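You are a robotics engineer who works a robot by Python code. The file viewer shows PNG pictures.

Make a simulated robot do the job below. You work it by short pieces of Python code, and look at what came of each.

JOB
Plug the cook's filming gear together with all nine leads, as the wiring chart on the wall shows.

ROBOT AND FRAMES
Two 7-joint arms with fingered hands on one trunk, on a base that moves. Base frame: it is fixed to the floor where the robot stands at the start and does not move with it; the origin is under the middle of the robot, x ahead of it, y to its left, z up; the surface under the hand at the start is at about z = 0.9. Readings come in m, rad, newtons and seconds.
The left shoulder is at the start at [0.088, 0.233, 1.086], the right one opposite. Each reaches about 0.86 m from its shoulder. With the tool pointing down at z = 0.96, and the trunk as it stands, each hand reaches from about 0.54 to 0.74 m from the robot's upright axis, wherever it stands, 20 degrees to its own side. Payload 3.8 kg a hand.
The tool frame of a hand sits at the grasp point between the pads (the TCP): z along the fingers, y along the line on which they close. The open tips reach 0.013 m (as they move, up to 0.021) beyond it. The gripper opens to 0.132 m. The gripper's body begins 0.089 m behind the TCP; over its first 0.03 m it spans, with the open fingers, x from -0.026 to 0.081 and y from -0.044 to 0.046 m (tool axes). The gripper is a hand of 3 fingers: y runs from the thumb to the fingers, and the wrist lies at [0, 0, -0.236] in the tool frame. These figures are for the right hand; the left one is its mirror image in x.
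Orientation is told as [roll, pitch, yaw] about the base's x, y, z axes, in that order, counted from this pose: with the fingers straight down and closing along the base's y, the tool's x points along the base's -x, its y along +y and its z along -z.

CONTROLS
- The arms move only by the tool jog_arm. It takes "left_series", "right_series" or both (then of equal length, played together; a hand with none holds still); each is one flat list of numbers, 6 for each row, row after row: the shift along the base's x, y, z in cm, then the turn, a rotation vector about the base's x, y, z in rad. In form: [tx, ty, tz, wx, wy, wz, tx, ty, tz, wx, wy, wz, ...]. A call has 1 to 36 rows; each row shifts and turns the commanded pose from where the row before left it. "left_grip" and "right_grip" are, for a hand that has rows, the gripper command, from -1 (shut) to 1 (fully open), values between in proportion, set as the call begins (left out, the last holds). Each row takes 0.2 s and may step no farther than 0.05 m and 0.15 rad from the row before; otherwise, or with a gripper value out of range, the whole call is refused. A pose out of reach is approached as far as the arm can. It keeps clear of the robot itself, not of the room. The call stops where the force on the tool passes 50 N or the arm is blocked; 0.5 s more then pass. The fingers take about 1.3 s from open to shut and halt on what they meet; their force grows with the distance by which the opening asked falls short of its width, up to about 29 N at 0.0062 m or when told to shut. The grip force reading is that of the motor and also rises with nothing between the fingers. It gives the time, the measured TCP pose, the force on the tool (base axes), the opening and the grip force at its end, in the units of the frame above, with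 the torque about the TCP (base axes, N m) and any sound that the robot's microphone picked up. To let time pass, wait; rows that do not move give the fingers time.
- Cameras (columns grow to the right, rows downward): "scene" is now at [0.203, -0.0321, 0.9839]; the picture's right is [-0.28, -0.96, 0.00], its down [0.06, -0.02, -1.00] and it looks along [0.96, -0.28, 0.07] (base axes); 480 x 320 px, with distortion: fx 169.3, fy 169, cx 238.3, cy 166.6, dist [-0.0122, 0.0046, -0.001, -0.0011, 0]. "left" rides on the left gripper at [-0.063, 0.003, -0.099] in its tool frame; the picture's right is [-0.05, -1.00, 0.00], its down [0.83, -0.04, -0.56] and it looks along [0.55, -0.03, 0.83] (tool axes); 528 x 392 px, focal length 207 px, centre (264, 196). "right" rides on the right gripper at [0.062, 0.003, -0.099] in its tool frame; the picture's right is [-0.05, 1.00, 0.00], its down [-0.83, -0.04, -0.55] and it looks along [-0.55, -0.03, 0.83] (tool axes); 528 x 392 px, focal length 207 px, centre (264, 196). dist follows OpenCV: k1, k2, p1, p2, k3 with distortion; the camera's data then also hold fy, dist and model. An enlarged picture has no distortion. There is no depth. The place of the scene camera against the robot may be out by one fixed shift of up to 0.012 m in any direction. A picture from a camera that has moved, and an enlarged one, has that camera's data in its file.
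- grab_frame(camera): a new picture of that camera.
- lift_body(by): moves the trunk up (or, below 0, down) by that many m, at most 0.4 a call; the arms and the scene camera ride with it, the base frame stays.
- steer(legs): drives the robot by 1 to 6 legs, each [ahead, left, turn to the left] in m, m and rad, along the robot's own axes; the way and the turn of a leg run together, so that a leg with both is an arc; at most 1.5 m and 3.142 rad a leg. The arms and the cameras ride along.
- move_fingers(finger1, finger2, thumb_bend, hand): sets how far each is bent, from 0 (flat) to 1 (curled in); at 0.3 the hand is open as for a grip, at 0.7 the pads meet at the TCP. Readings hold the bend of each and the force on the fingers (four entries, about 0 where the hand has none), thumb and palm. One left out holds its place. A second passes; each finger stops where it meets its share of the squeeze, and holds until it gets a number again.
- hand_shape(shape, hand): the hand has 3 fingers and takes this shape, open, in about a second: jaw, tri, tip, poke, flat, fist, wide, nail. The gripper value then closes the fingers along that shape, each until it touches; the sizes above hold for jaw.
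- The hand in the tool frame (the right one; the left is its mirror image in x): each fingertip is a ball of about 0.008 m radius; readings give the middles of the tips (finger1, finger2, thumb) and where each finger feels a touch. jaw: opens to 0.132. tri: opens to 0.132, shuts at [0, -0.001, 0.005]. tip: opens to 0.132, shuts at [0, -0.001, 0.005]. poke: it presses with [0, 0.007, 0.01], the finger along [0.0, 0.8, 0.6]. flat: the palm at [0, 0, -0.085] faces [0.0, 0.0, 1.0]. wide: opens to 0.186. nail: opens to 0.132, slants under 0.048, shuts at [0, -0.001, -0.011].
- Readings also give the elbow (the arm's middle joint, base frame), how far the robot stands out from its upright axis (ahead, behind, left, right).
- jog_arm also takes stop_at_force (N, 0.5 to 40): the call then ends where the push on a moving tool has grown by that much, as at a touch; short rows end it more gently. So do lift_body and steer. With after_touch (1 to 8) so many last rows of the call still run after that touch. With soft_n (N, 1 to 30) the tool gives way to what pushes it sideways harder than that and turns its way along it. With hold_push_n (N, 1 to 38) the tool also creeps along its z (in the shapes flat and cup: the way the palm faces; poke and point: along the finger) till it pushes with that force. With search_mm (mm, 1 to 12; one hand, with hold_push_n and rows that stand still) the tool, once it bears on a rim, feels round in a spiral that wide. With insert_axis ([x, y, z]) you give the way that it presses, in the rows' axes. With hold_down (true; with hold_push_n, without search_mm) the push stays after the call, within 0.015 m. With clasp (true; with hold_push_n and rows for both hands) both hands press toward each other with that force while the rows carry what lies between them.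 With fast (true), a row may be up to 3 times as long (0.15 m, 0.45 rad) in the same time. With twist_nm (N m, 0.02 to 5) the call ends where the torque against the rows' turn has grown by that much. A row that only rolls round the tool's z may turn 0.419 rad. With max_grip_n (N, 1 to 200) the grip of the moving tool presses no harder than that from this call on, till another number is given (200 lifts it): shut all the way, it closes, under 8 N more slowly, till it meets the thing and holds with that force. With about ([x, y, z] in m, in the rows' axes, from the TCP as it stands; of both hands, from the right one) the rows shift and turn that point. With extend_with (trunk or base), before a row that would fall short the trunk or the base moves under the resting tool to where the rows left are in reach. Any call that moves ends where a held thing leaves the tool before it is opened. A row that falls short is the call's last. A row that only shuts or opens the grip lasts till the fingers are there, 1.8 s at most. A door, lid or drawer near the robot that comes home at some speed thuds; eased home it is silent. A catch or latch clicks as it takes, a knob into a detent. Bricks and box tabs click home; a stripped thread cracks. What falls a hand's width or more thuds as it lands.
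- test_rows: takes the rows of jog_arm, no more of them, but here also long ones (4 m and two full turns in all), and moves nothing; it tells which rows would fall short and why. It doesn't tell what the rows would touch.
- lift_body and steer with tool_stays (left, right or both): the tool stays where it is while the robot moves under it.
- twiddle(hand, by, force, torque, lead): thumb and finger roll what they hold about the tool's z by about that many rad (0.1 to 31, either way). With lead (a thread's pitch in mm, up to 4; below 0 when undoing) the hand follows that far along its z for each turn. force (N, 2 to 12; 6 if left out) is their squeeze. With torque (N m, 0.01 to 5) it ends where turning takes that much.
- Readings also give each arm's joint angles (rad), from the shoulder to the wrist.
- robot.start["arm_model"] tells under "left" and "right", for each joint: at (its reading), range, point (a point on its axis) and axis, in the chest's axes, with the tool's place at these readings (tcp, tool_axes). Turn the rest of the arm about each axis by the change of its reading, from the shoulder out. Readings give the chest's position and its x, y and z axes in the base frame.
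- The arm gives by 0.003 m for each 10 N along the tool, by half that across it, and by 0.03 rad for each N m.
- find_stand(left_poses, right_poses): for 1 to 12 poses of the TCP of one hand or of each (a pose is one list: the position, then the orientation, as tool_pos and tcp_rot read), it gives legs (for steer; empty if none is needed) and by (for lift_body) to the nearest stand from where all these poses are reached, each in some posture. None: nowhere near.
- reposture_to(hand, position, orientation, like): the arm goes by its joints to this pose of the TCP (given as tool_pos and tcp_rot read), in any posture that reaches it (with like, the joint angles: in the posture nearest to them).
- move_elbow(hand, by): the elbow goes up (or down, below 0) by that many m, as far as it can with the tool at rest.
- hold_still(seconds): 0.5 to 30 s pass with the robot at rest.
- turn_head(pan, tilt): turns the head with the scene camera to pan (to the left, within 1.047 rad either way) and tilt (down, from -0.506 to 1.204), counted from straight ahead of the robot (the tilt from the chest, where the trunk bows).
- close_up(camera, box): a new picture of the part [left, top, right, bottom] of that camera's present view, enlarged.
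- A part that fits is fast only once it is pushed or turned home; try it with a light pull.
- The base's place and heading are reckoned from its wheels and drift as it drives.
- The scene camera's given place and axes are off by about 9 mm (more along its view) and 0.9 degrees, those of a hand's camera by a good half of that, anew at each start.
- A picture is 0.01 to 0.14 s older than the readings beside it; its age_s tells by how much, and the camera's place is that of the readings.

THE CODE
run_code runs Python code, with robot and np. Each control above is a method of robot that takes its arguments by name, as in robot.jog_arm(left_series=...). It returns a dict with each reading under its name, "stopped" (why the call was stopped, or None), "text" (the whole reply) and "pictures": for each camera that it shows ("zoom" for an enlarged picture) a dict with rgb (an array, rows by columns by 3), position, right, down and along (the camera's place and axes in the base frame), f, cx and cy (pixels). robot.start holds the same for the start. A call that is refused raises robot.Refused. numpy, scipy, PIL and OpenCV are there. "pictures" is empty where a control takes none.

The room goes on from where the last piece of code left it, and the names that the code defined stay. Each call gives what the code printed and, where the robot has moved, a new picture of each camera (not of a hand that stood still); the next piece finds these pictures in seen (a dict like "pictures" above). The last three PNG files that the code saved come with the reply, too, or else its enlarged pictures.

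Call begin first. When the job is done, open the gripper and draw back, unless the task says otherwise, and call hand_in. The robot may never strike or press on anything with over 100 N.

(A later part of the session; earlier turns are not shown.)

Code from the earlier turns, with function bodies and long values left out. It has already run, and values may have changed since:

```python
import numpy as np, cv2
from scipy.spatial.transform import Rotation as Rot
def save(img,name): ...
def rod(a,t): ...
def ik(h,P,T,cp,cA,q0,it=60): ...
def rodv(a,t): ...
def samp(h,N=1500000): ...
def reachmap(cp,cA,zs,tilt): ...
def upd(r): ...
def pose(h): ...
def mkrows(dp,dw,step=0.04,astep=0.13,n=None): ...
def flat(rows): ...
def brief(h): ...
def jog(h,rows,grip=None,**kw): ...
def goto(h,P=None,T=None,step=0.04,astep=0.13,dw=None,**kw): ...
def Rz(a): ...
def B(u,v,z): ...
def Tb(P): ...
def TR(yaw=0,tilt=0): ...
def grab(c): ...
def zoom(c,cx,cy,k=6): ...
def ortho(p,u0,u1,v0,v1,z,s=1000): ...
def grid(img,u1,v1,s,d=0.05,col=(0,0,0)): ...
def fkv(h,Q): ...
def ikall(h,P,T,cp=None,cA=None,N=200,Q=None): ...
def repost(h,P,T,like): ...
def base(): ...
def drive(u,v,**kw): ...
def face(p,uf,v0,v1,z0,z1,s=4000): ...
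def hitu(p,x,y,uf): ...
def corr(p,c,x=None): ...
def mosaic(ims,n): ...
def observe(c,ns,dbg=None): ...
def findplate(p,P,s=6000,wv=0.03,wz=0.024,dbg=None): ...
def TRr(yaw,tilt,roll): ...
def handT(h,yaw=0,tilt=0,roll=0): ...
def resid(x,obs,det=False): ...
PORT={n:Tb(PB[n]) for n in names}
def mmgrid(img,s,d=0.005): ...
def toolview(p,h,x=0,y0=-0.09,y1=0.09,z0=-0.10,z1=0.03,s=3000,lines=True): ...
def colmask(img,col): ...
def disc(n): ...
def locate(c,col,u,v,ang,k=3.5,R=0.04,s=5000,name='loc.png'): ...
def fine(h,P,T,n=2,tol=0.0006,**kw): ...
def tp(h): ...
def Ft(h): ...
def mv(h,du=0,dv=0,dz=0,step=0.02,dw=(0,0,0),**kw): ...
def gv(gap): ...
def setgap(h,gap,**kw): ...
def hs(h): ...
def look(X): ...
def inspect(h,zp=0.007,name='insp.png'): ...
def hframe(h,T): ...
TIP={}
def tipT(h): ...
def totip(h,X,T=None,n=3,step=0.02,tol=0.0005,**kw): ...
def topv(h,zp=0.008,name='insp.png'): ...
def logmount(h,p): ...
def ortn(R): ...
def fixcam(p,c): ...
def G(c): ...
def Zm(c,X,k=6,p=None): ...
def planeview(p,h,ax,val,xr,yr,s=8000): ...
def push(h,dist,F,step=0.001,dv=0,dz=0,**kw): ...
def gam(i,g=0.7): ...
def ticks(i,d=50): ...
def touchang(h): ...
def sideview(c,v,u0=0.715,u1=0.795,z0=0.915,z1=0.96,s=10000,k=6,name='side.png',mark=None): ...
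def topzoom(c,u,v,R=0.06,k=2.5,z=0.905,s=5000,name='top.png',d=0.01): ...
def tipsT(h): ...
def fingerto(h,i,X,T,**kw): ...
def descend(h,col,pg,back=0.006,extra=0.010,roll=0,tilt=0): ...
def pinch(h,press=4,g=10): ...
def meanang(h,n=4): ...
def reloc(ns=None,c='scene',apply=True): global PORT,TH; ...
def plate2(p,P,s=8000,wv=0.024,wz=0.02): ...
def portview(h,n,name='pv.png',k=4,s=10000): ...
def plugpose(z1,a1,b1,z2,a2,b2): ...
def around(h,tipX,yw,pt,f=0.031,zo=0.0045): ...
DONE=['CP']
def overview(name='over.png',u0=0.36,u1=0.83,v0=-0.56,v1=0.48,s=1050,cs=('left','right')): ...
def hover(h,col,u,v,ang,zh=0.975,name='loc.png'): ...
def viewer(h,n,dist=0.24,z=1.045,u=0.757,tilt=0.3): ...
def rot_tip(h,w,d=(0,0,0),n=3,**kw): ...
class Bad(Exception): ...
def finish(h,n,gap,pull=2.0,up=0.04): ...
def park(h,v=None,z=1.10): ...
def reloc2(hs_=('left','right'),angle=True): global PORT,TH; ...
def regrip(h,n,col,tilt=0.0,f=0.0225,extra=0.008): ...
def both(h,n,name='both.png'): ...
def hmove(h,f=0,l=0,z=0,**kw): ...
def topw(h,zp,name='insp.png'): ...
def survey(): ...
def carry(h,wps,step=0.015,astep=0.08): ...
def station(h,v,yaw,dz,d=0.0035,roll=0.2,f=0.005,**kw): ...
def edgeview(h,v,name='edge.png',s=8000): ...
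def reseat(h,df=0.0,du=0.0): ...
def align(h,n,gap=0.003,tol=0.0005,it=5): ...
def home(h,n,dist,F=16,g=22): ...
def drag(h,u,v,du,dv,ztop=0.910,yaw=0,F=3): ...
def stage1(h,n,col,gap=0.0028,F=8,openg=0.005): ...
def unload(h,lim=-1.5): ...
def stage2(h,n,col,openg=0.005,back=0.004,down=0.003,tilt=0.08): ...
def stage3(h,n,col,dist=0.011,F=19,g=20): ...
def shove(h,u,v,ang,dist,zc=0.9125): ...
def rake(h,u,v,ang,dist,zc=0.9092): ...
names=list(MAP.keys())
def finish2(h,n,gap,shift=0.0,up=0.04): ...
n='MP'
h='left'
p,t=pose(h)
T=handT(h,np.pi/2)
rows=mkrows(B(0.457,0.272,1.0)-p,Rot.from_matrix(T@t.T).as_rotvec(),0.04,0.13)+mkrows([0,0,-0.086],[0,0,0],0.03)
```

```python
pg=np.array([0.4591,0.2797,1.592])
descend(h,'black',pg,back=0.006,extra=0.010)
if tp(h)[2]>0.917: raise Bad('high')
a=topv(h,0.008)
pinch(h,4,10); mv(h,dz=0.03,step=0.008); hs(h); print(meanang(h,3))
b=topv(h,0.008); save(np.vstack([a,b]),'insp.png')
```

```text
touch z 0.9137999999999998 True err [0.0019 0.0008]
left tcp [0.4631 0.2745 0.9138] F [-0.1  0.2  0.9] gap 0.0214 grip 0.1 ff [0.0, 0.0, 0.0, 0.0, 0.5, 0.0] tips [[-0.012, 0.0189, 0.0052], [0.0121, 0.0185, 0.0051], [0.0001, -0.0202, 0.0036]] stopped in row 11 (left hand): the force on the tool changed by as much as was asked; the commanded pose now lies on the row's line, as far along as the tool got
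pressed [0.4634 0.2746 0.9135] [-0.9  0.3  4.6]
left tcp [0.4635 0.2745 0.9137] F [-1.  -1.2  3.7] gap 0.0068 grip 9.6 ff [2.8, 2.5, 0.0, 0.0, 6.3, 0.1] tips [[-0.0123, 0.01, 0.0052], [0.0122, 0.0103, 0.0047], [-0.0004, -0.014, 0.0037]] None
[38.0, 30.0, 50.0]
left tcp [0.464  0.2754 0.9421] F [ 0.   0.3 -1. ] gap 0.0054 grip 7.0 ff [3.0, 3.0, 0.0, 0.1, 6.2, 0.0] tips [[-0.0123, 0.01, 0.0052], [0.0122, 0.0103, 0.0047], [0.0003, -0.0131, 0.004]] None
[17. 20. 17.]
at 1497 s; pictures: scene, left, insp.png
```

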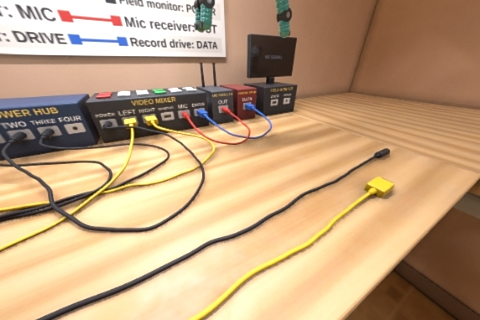

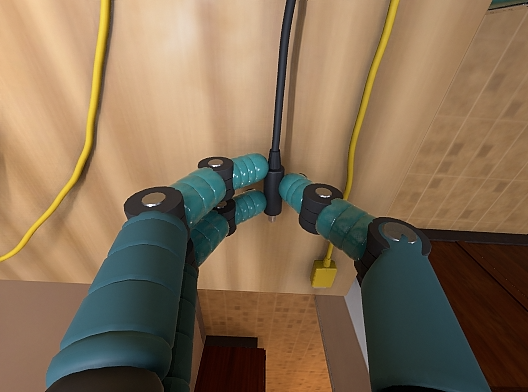

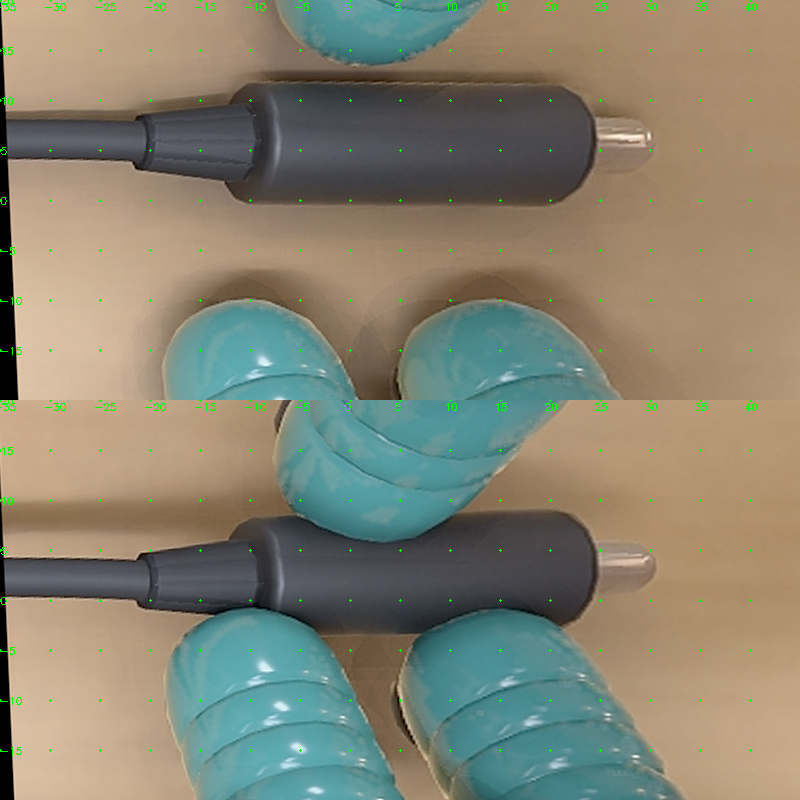

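```python
carry(h,[(0.48,0.255,0.975,1.57),(0.57,0.20,0.99,1.5),(0.67,0.15,1.01,1.5),(0.73,0.12,1.025,1.53)])
station(h,0.11,1.54,0.022,d=0.004); upd(robot.hold_still(seconds=0.5)); hs(h); print(touchang(h))
station(h,0.11,1.54,0.008,d=0.004,stop_at_force=2.5); upd(robot.hold_still(seconds=0.5)); hs(h); edgeview(h,0.11)
```

```text
at [0.48  0.252 0.975] F [ 0.3  0.2 -0.3] gap 0.0063 [15.0, 22.0, 17.0]
at [0.569 0.201 0.99 ] F [-0.2  0.2  0.1] gap 0.0063 [18.0, 14.0, 15.0]
at [0.67  0.15  1.012] F [-0.7 -0.5 -0.1] gap 0.0063 [26.0, 20.0, 15.0]
at [0.731 0.12  1.024] F [-0.7 -0.5  0.3] gap 0.0059 [4.0, 27.0, 12.0]
left tcp [0.7854 0.1043 1.0198] F [ 0.2  0.5 -0.6] gap 0.0066 grip 7.1 ff [3.1, 2.9, 0.1, 0.0, 6.1, 0.0] tips [[-0.0113, 0.0098, 0.005], [0.0122, 0.0103, 0.0047], [0.0011, -0.012, 0.0042]] None
[21.0, 15.0, 16.0]
left tcp [0.7869 0.1051 1.0058] F [0.1 0.1 0.3] gap 0.0066 grip 6.4 ff [3.1, 2.8, 0.0, 0.1, 6.1, 0.0] tips [[-0.0113, 0.0098, 0.005], [0.0122, 0.0103, 0.0047], [0.0011, -0.012, 0.0042]] None
at 1508 s; pictures: scene, left, edge.png
```

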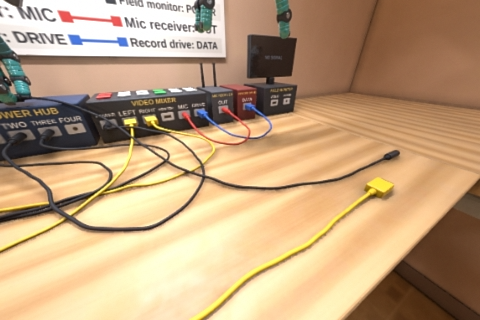

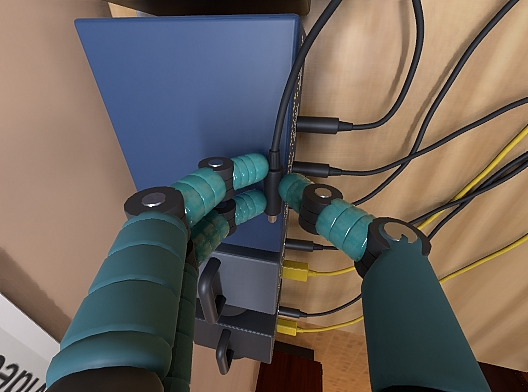

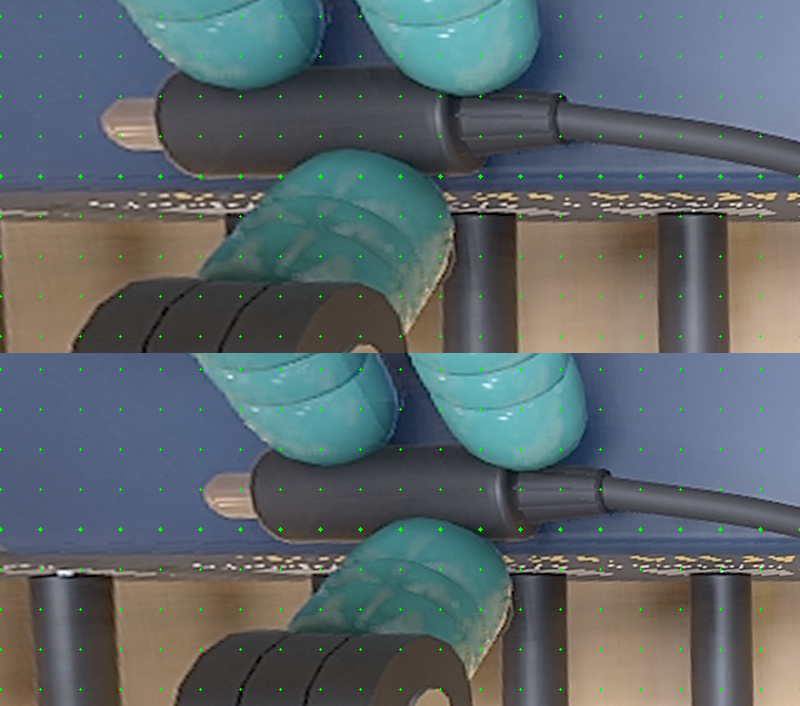

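```python
station(h,0.107,1.54,0.007,d=0.0021,stop_at_force=2.5); upd(robot.hold_still(seconds=0.5)); edgeview(h,0.107)
print(tp(h))
if abs(tp(h)[0]-0.7847)<0.0012: reseat(h)
```

```text
[0.7837 0.0998 1.0054]
left tcp [0.7843 0.0998 1.0002] F [-0.  -0.5  0.3] gap 0.0064 grip 8.1 ff [4.1, 3.0, 0.0, 0.0, 6.8, 0.0] tips [[-0.0113, 0.0098, 0.005], [0.0122, 0.0103, 0.0047], [0.0011, -0.012, 0.0042]] stopped in row 6 (left hand): the force on the tool changed by as much as was asked; the commanded pose now lies on the row's line, as far along as the tool got
left tcp [0.784  0.0995 0.996 ] F [-0.9 -0.8 -0.3] gap 0.0125 grip 0.1 ff [0.2, 0.1, 0.0, 0.1, 0.0, 0.1] tips [[-0.0123, 0.0153, 0.0046], [0.0117, 0.0164, 0.0048], [0.0001, -0.0161, 0.004]] stopped in row 7 (left hand): the force on the tool changed by as much as was asked; the commanded pose now lies on the row's line, as far along as the tool got
[2. 1. 9.]
left tcp [0.7846 0.1006 1.0096] F [-0.1  0.7  0.3] gap 0.0063 grip 11.8 ff [5.3, 5.7, 0.1, 0.1, 10.6, 0.0] tips [[-0.0112, 0.0091, 0.0051], [0.0115, 0.0124, 0.0056], [-0.0008, -0.0107, 0.004]] None
at 1520 s; pictures: scene, left, edge.png, insp.png
```

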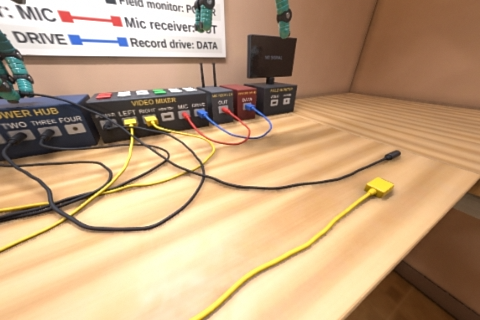

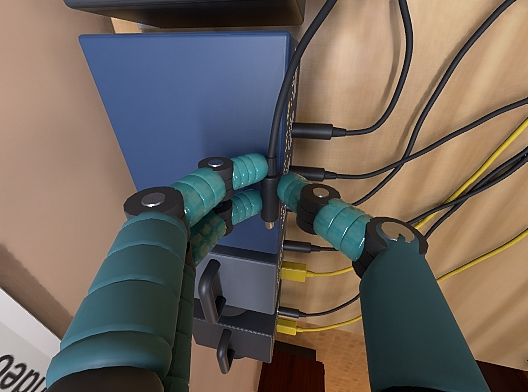

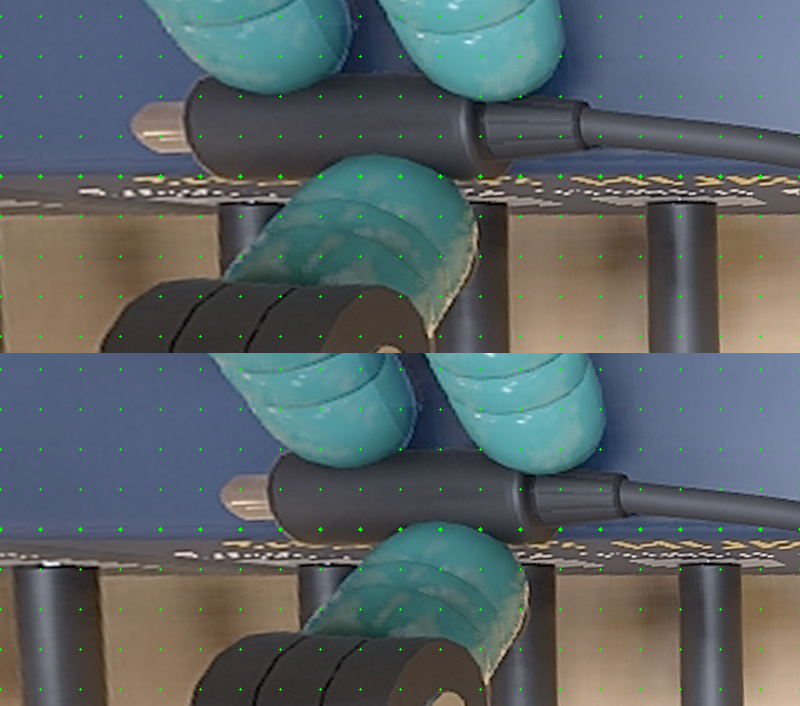

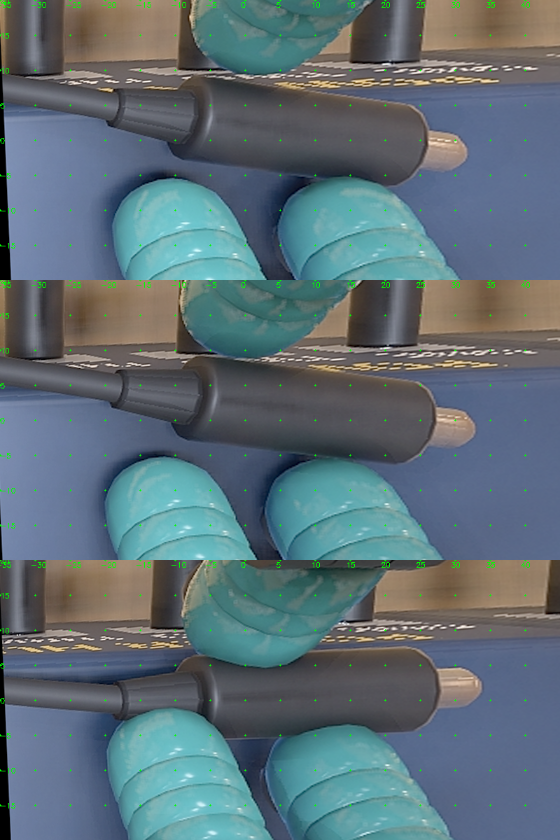

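```python
n='H4'
carry(h,[(0.76,0.10,1.02,1.45),(0.72,0.08,1.015,0.9),(0.695,0.06,1.0,0.3),(0.69,0.048,0.98,-0.05)])
TIP[h]=dict(o=np.array([0.033,0.002,0.005]),T=handT(h,-0.05,0))
totip(h,PORT[n]+[-0.035,0,0.025],n=1,step=0.01,astep=0.08)
viewer('right',n,0.27)
totip(h,PORT[n]+[-0.012,0,0.001],n=2,step=0.008,stop_at_force=3); upd(robot.hold_still(seconds=0.5)); hs(h); print(touchang(h))
both(h,n); topv(h,0.005)
```

```text
at [0.758 0.097 1.019] F [-0.5 -0.8  0.2] gap 0.0066 [-7.0, 4.0, 10.0]
at [0.722 0.082 1.016] F [ 0.3 -0.3  0.6] gap 0.0066 [-4.0, 1.0, 12.0]
at [0.696 0.06  0.997] F [-0.1 -0.  -0.8] gap 0.0066 [4.0, 4.0, 10.0]
at [0.688 0.047 0.981] F [-0.5  0.9 -0.4] gap 0.0066 [-3.0, 8.0, 15.0]
left tcp [0.7365 0.0488 0.945 ] F [ 0.5 -0.   0.2] gap 0.0066 grip 12.2 ff [5.4, 5.6, 0.0, 0.1, 10.6, 0.0] tips [[-0.0112, 0.0091, 0.0051], [0.0115, 0.0124, 0.0056], [-0.0008, -0.0107, 0.004]] None
[7.0, -3.0, 7.0]
plate [0.7817 0.051  0.941 ] w 0.0274 hole-tip mm [12.5  1.6  0.8]
at 1535 s; pictures: scene, right, left, both.png, insp.png
```

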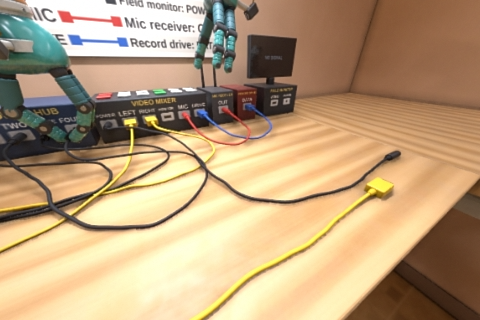

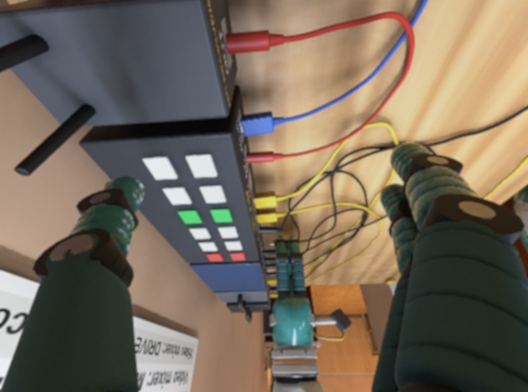

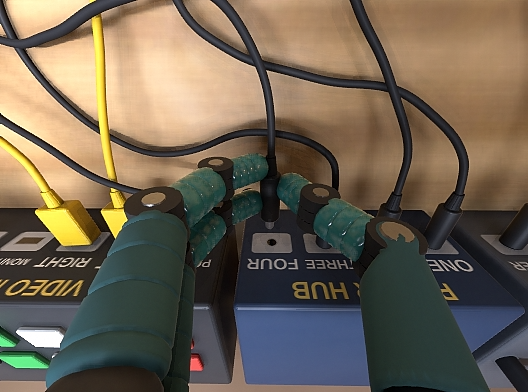

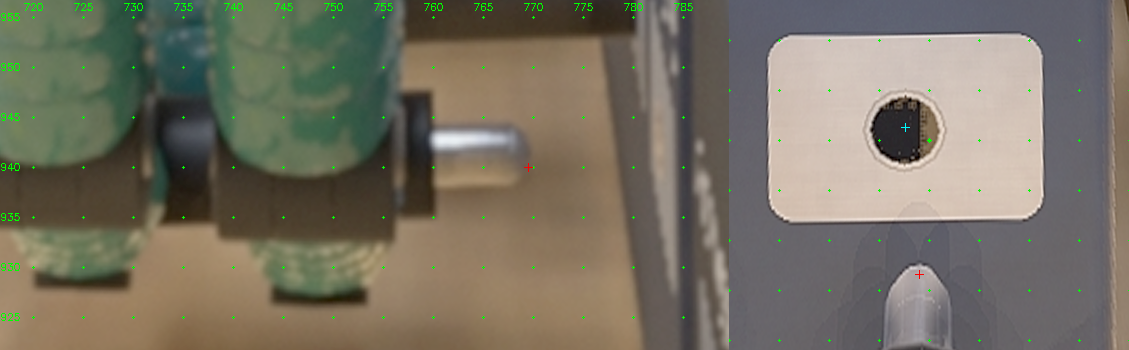

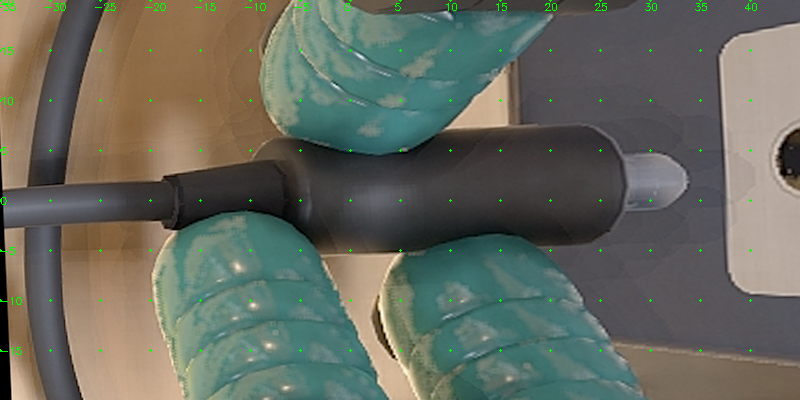

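```python
PORT[n]=np.array([0.7817,0.051,0.9408])
totip(h,PORT[n]+[-0.006,0,0.0],n=1,step=0.004,stop_at_force=3)
align(h,n,0.0035); hs(h); both(h,n)
```

```text
plate [0.7817 0.0507 0.9406] w 0.0276 hole-tip mm [ 6.8 -0.  -1.3]
plate [0.7817 0.0497 0.9411] w 0.0274 hole-tip mm [3.6 0.4 0.4]
left tcp [0.7449 0.0489 0.9462] F [ 0.8  1.1 -0.5] gap 0.0066 grip 11.5 ff [5.4, 5.6, 0.0, 0.0, 10.6, 0.0] tips [[-0.0112, 0.0091, 0.0051], [0.0115, 0.0124, 0.0056], [-0.0008, -0.0107, 0.004]] None
plate [0.7817 0.0497 0.9411] w 0.0274 hole-tip mm [3.6 0.4 0.4]
at 1538 s; pictures: scene, left, both.png
```

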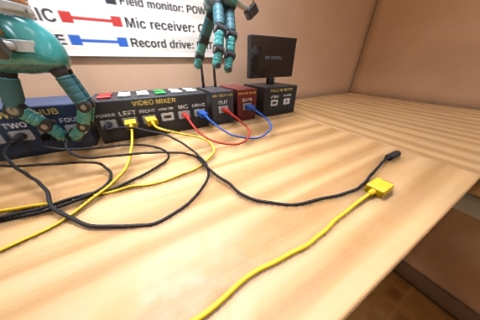

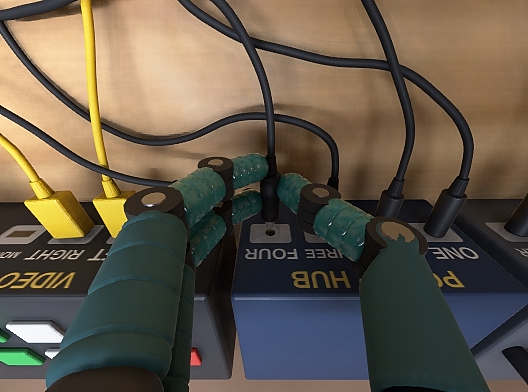

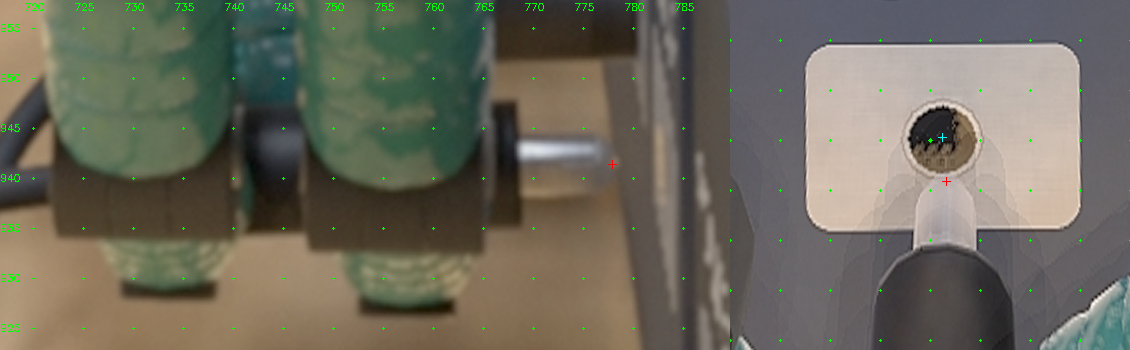

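```python
mv(h,0.001,0.0003,0.0009); hs(h)
print(home(h,n,0.017,F=16,g=20))
```

```text
left tcp [0.7467 0.0497 0.9478] F [ 0.1 -0.1  0.2] gap 0.0066 grip 11.9 ff [5.2, 5.7, 0.1, 0.0, 10.6, 0.0] tips [[-0.0112, 0.0091, 0.0051], [0.0115, 0.0124, 0.0056], [-0.0008, -0.0107, 0.004]] None
plate [0.7817 0.0504 0.9413] w 0.0274 hole-tip mm [ 1.9 -0.3 -1.4]
moved [13.1  0.1 -1.6] F [-11.6   1.3  -0.4] gap 0.0064  ['heard: snap']
[6.0, 2.0, 5.0]
left tcp [0.7597 0.0498 0.9463] F [-11.6   1.3  -0.4] gap 0.0064 grip 20.0 ff [10.9, 8.2, 0.0, 0.0, 19.1, 0.1] tips [[-0.0112, 0.0091, 0.0051], [0.0115, 0.0124, 0.0056], [-0.0008, -0.0107, 0.004]] None
no plate; map-tip mm [-11.1   0.9   0.6]
snap
at 1542 s; pictures: scene, left, both.png
```

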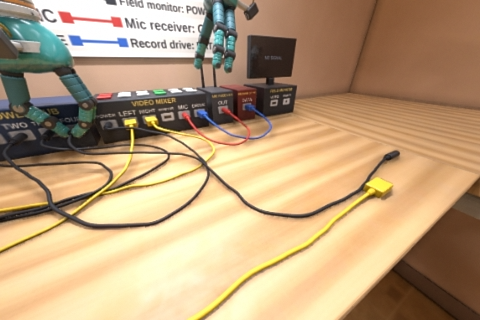

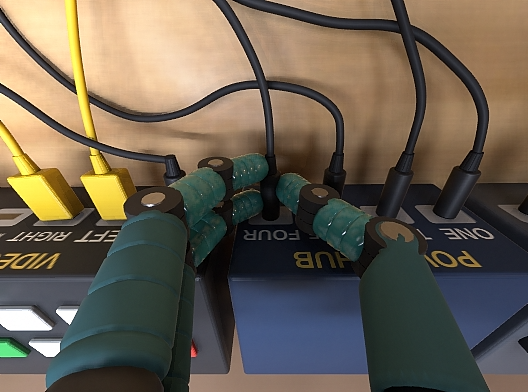

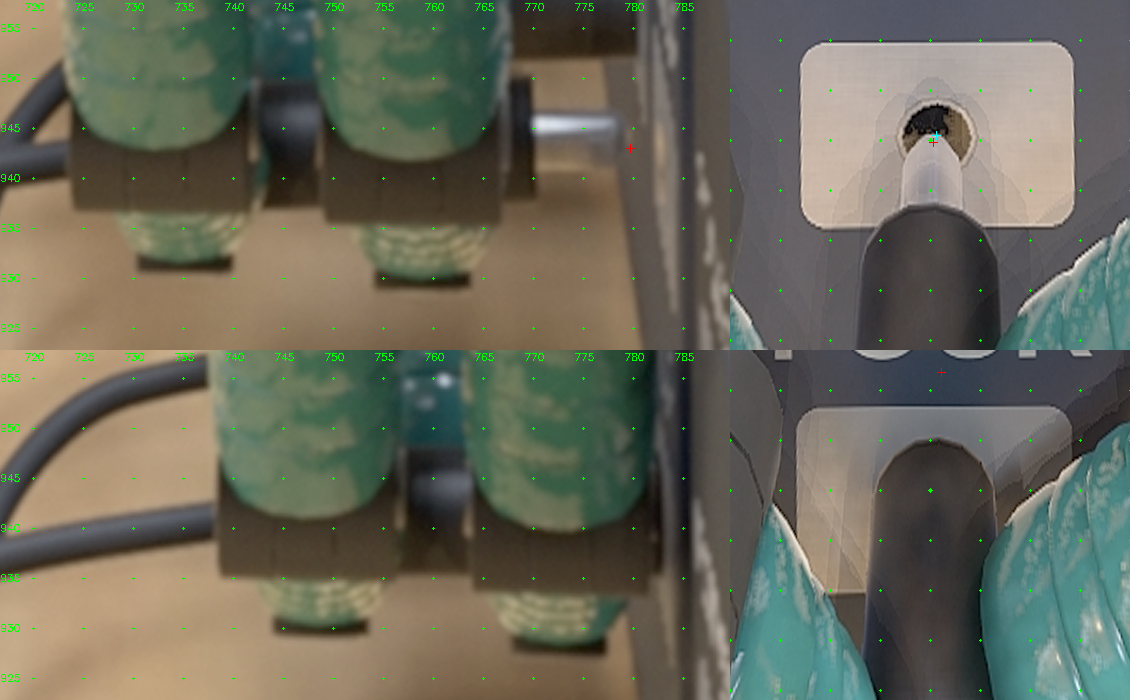

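```python
finish2(h,n,0.0165)
park('left')
goto('right',B(0.66,-0.27,1.09),handT('right',0.6))
b=base(); goto('right',B(0.56,-0.33,1.14),handT('right',0,-0.3)); upd(robot.hold_still(seconds=0.5))
overview(u0=0.35,u1=0.8,v0=-0.56,v1=0.1,s=1400,cs=('right',))
```

```text
-7.1  -4.1  -0.9  -0.6  1.8  5.1  [ 5.1 -0.7 -0.6]
left tcp [0.7591 0.0505 0.9467] F [-0.2 -0.8 -0.1] gap 0.0177 grip 0.0 ff [0.0, 0.0, 0.0, 0.1, 0.1, 0.1] tips [[-0.012, 0.0167, 0.0051], [0.0127, 0.0169, 0.0053], [-0.0001, -0.018, 0.004]] None
[[-0.0113, 0.0045, 0.0045], [0.0111, 0.0063, 0.0046], [0.0008, -0.0053, 0.005]]
plate [0.7817 0.0506 0.9396] w 0.0278 hole-tip mm [ -5.   -0.1 -46.6]
at 1559 s; pictures: scene, right, left, both.png, over.png
```

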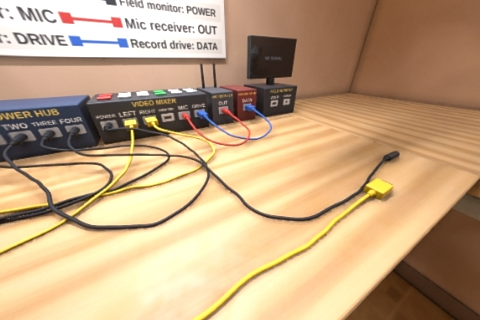

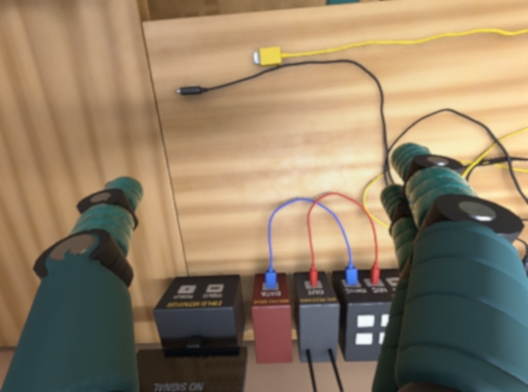

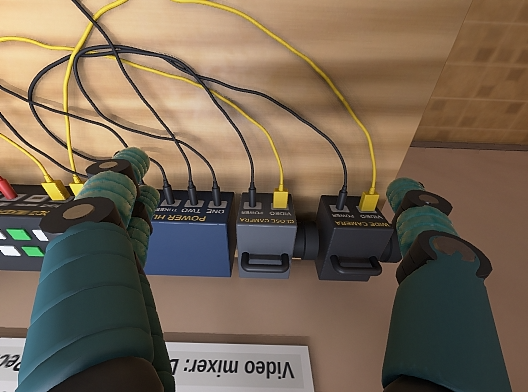

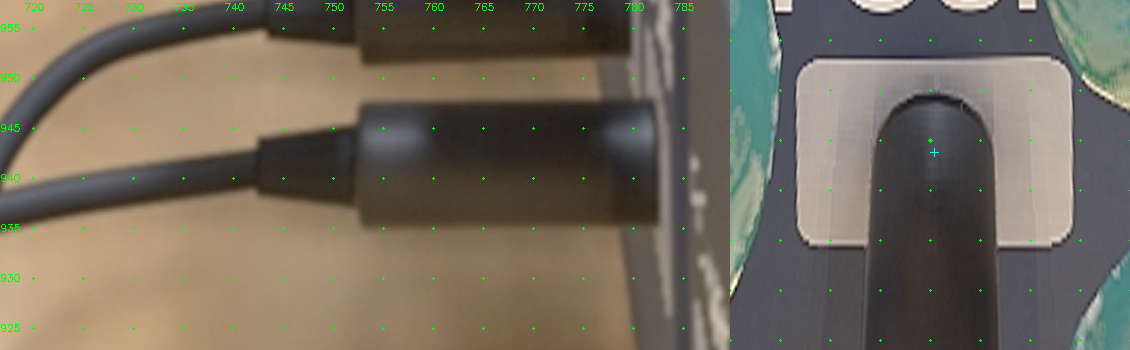

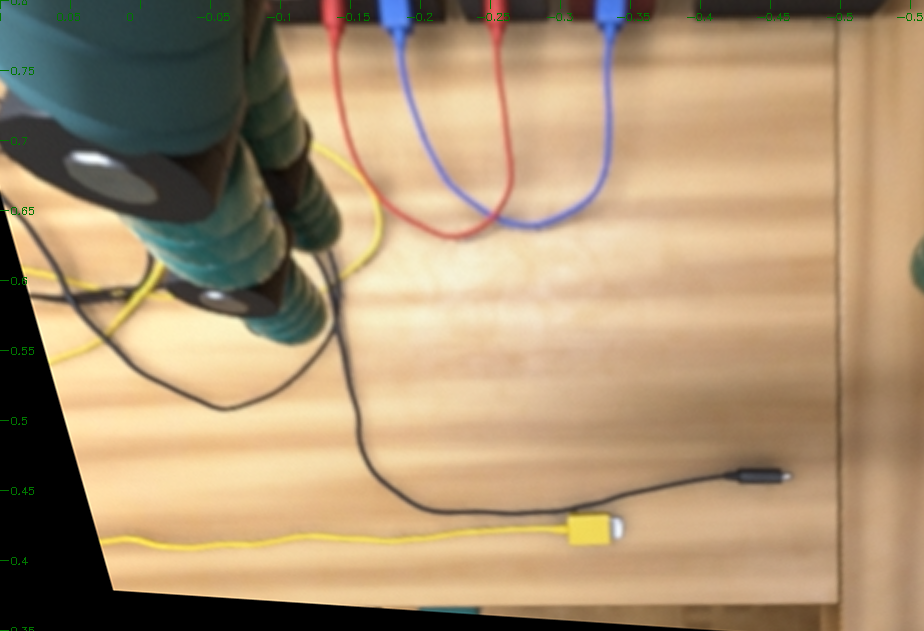

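```python
park('right')
drive(0.15,-0.17)
goto('right',B(0.67,-0.45,1.05),handT('right',0)); goto('left',B(0.67,-0.10,1.05),handT('left',0)); upd(robot.hold_still(seconds=0.5))
reloc2()
print({nn:PORT[nn].round(4) for nn in names if nn not in DONE})
park('left')
h='right'
goto(h,B(0.54,-0.43,1.05),handT(h,-0.8))
pg=hover(h,'black',0.461,-0.442,-np.pi/2)
```

```text
base [ 0.1486 -0.1719  0.0054] None
reloc2 ['MM', 'FP', 'FV'] dTH 0.0103 off [ 0.0015 -0.0118 -0.    ] res 0.0041 base [ 0.1469 -0.1738 -0.0049]
{'MM': array([ 0.7812, -0.1316,  0.9397]), 'FV': array([ 0.7812, -0.4431,  0.9397]), 'FP': array([ 0.7812, -0.4934,  0.9397])}
plug [ 0.4538 -0.4461 -1.5835] size 0.0354 0.011
at 1573 s; pictures: scene, right, left, loc.png
```

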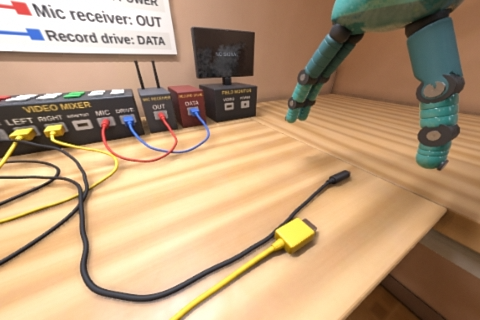

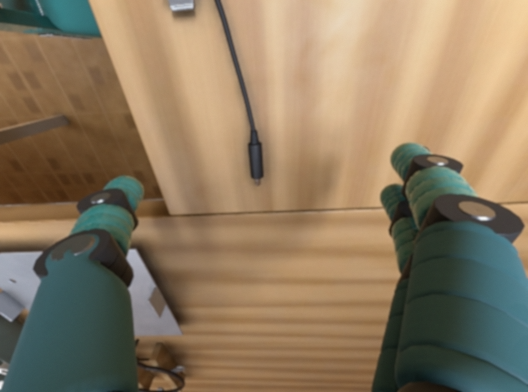

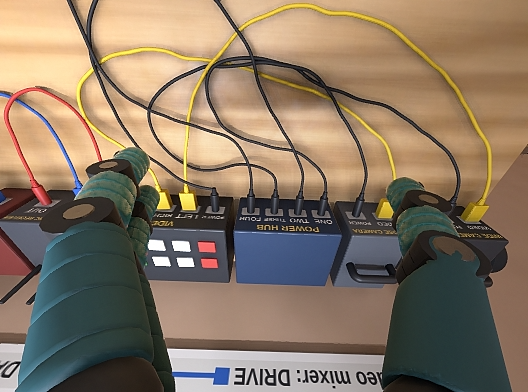

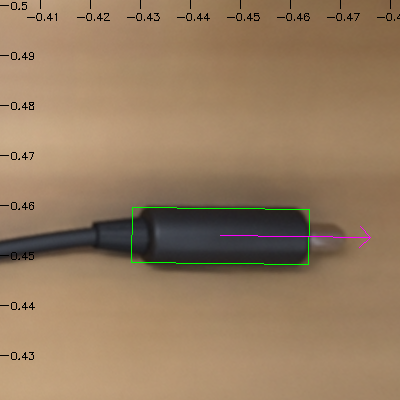

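```python
pg=np.array([0.4538,-0.4467,-1.5835])
descend(h,'black',pg,back=0.007,extra=0.010)
if tp(h)[2]>0.917: raise Bad('high')
a=topv(h,0.008)
pinch(h,4,10); mv(h,dz=0.03,step=0.008); hs(h); print(meanang(h,3))
b=topv(h,0.008); save(np.vstack([a,b]),'insp.png')
```

```text
touch z 0.9145999999999999 True err [0.0009 0.0012]
right tcp [ 0.4562 -0.4385  0.9146] F [ 0.6 -0.1  0.4] gap 0.0222 grip 0.2 ff [0.2, 0.1, 0.0, 0.0, 0.1, 0.0] tips [[0.0126, 0.0191, 0.0048], [-0.0129, 0.0191, 0.0047], [0.0001, -0.0203, 0.0041]] stopped in row 10 (right hand): the force on the tool changed by as much as was asked; the commanded pose now lies on the row's line, as far along as the tool got
pressed [ 0.4564 -0.4385  0.9144] [-0.4 -0.4  3.7]
right tcp [ 0.4563 -0.437   0.9146] F [0.1 0.6 2.3] gap 0.0078 grip 10.6 ff [4.6, 4.0, 0.0, 0.0, 7.3, 0.0] tips [[0.012, 0.0106, 0.0048], [-0.0129, 0.011, 0.0047], [0.0003, -0.012, 0.0031]] None
[37.0, 18.0, 26.0]
right tcp [ 0.4563 -0.4401  0.9438] F [ 0.4 -0.2 -0.4] gap 0.0072 grip 7.1 ff [2.7, 2.5, 0.0, 0.0, 5.4, 0.0] tips [[0.012, 0.0106, 0.0048], [-0.0129, 0.011, 0.0047], [-0.0006, -0.0118, 0.0046]] None
[ 9. 25. 14.]
at 1587 s; pictures: scene, right, insp.png
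```

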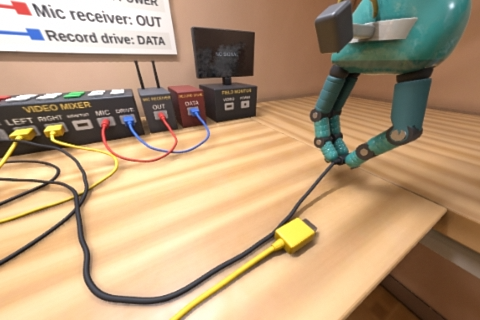

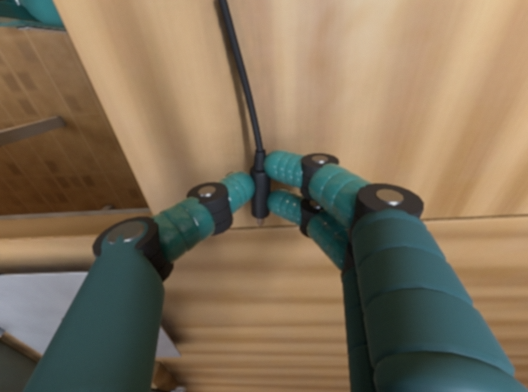

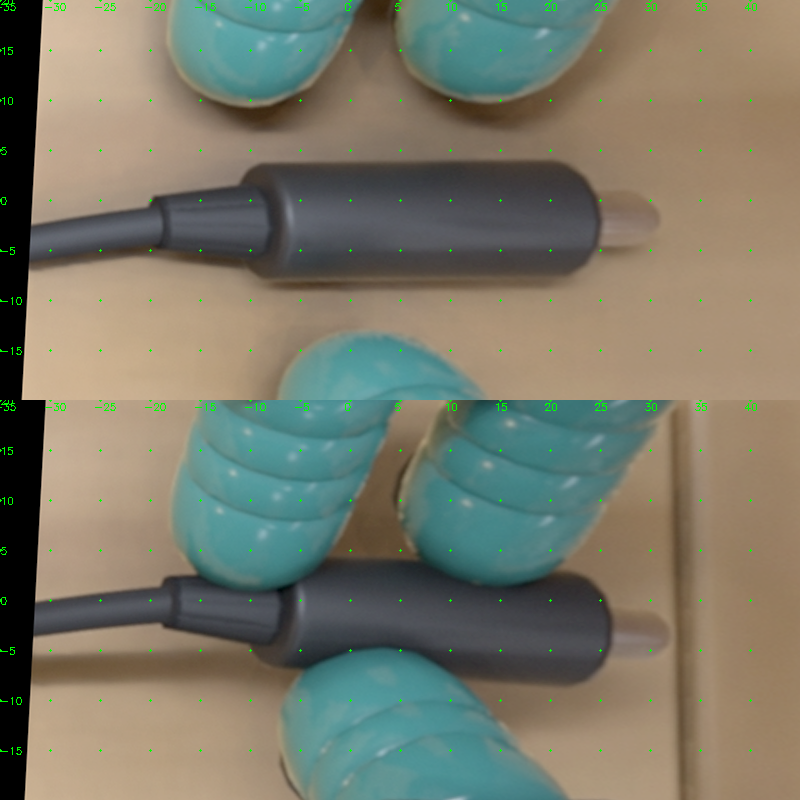

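```python
vs=PORT['DATA'][1]-0.002; print(vs)
carry(h,[(0.50,-0.44,0.975,-1.4),(0.60,-0.42,0.98,-1.1),(0.68,-0.38,1.0,-1.2),(0.735,vs+0.005,1.025,-1.5)])
station(h,vs,-1.5,0.022); upd(robot.hold_still(seconds=0.5)); hs(h); print(touchang(h)); edgeview(h,vs)
```

```text
-0.3474527839710299
at [ 0.501 -0.439  0.974] F [0.4 0.2 0.7] gap 0.0072 [7.0, 24.0, 17.0]
at [ 0.6   -0.422  0.981] F [0.9 0.3 0.2] gap 0.0066 [8.0, 13.0, 12.0]
at [ 0.681 -0.378  0.999] F [ 0.   0.3 -0.2] gap 0.007 [24.0, 18.0, 26.0]
at [ 0.733 -0.344  1.025] F [-0.2 -0.3 -0.9] gap 0.007 [28.0, 25.0, 25.0]
right tcp [ 0.7839 -0.342   1.0191] F [-1.1 -0.3 -0.3] gap 0.007 grip 7.4 ff [2.8, 2.6, 0.1, 0.1, 5.3, 0.0] tips [[0.0117, 0.0099, 0.0051], [-0.0129, 0.011, 0.0047], [0.0, -0.0122, 0.0031]] None
[26.0, 23.0, 20.0]
at 1595 s; pictures: scene, right, edge.png
```

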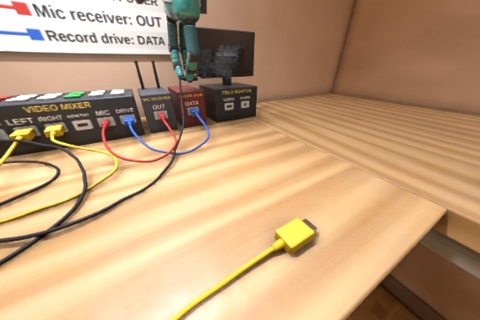

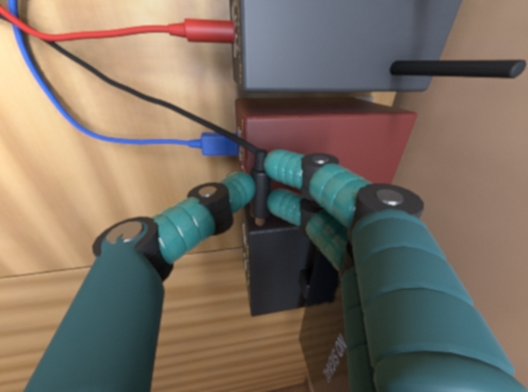

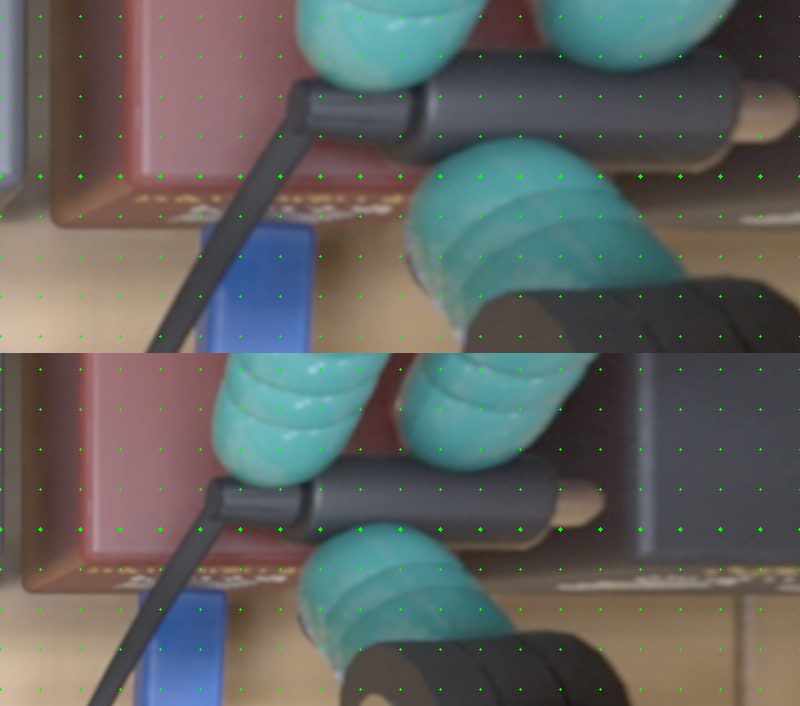

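```python
vs=vs+0.004
station(h,vs,-1.5,0.007,d=0.0027,stop_at_force=2.5); upd(robot.hold_still(seconds=0.5)); hs(h); edgeview(h,vs)
```

```text
right tcp [ 0.7827 -0.3389  1.0047] F [ 0.8  0.5 -1.3] gap 0.007 grip 7.3 ff [2.8, 2.6, 0.0, 0.0, 5.3, 0.1] tips [[0.0117, 0.0099, 0.0051], [-0.0129, 0.011, 0.0047], [0.0, -0.0122, 0.0031]] None
at 1598 s; pictures: scene, right, edge.png
```

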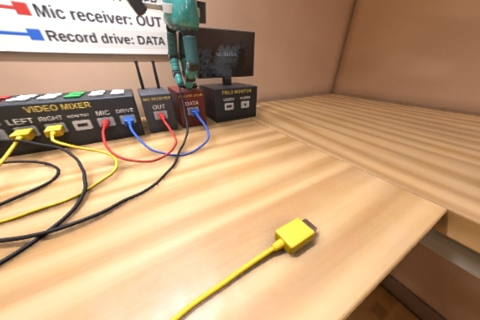

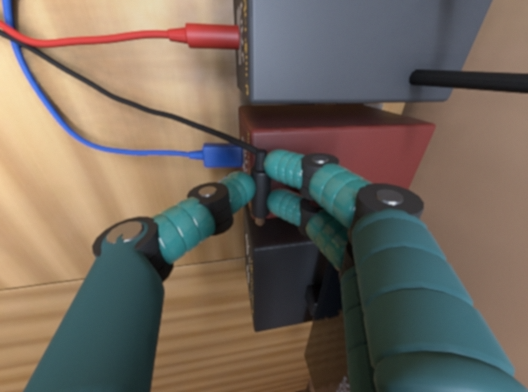

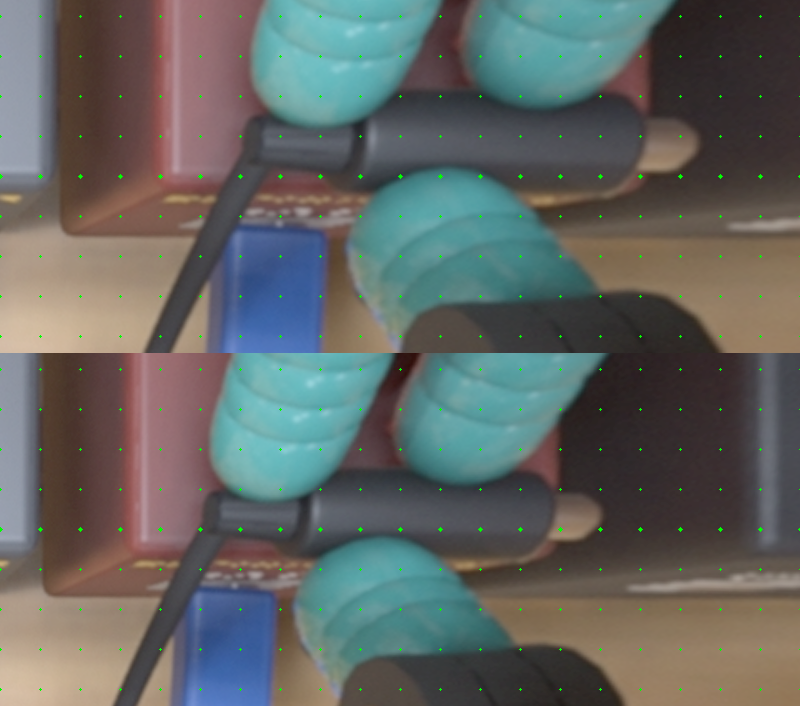

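```python
reseat(h,du=0.0008)
```

```text
right tcp [ 0.784  -0.3383  0.9997] F [0.6 0.4 1.3] gap 0.0071 grip 8.0 ff [3.0, 3.4, 0.0, 0.1, 6.0, 0.1] tips [[0.0117, 0.0099, 0.0051], [-0.0121, 0.0095, 0.0054], [-0.0002, -0.0122, 0.0041]] stopped in row 7 (right hand): the force on the tool changed by as much as was asked; the commanded pose now lies on the row's line, as far along as the tool got
right tcp [ 0.7837 -0.3375  0.9982] F [-0.4 -0.2  1.4] gap 0.0136 grip 0.1 ff [0.7, 0.6, 0.0, 0.0, 0.0, 0.1] tips [[0.0117, 0.0147, 0.0062], [-0.0125, 0.0146, 0.0041], [0.0, -0.0164, 0.0038]] stopped in row 7 (right hand): the force on the tool changed by as much as was asked; the commanded pose now lies on the row's line, as far along as the tool got
[14. 10.  9.]
right tcp [ 0.7825 -0.338   1.0078] F [ 0.1  0.7 -1. ] gap 0.0061 grip 12.5 ff [5.1, 5.4, 0.0, 0.0, 10.5, 0.0] tips [[0.0118, 0.0096, 0.0047], [-0.0116, 0.0118, 0.0051], [-0.0009, -0.0125, 0.0039]] None
at 1607 s; pictures: scene, right, insp.png
```

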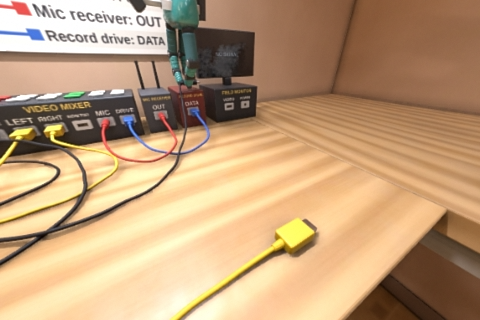

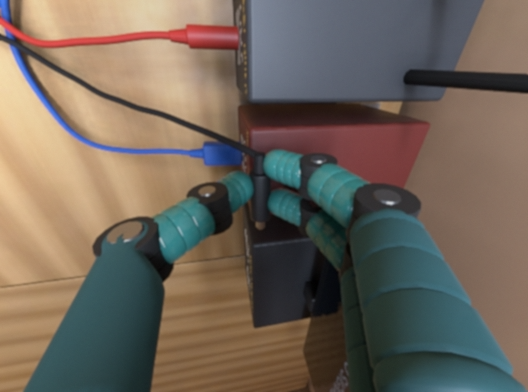

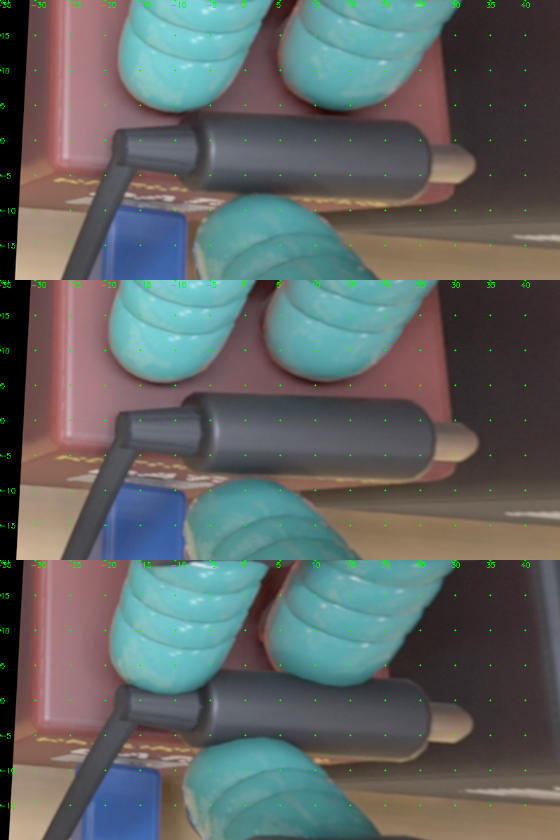

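```python
n='FP'
carry(h,[(0.755,-0.345,1.02,-1.4),(0.715,-0.39,1.01,-0.9),(0.695,-0.45,0.995,-0.35),(0.69,-0.49,0.975,0.06)])
TIP[h]=dict(o=np.array([0.0328,-0.003,0.0062]),T=handT(h,0.06,0))
totip(h,PORT[n]+[-0.035,0.0,0.015],n=1,step=0.01,astep=0.08)
viewer('left',n,0.34)
totip(h,PORT[n]+[-0.012,0.0,0.001],n=2,step=0.008,stop_at_force=3); upd(robot.hold_still(seconds=0.5)); hs(h); print(touchang(h))
both(h,n); topv(h,0.006)
```

```text
at [ 0.756 -0.345  1.021] F [-0.6  0.3 -0.6] gap 0.0061 [11.0, 5.0, 13.0]
at [ 0.716 -0.391  1.008] F [-0.   0.1 -0.1] gap 0.0061 [14.0, 1.0, 15.0]
at [ 0.695 -0.452  0.997] F [ 0.9 -0.6  0.3] gap 0.0061 [5.0, 2.0, 6.0]
at [ 0.691 -0.487  0.974] F [ 0.4 -0.6  0.3] gap 0.0061 [13.0, 15.0, 10.0]
right tcp [ 0.7339 -0.4917  0.9466] F [0.2 0.1 0. ] gap 0.0061 grip 11.9 ff [4.9, 5.2, 0.0, 0.0, 10.3, 0.0] tips [[0.0118, 0.0096, 0.0047], [-0.0116, 0.0118, 0.0051], [-0.0009, -0.0125, 0.0039]] None
[16.0, 7.0, 8.0]
plate [ 0.7812 -0.4923  0.9382] w 0.0279 hole-tip mm [13.7 -0.6 -2.1]
at 1622 s; pictures: scene, right, left, both.png, insp.png
```

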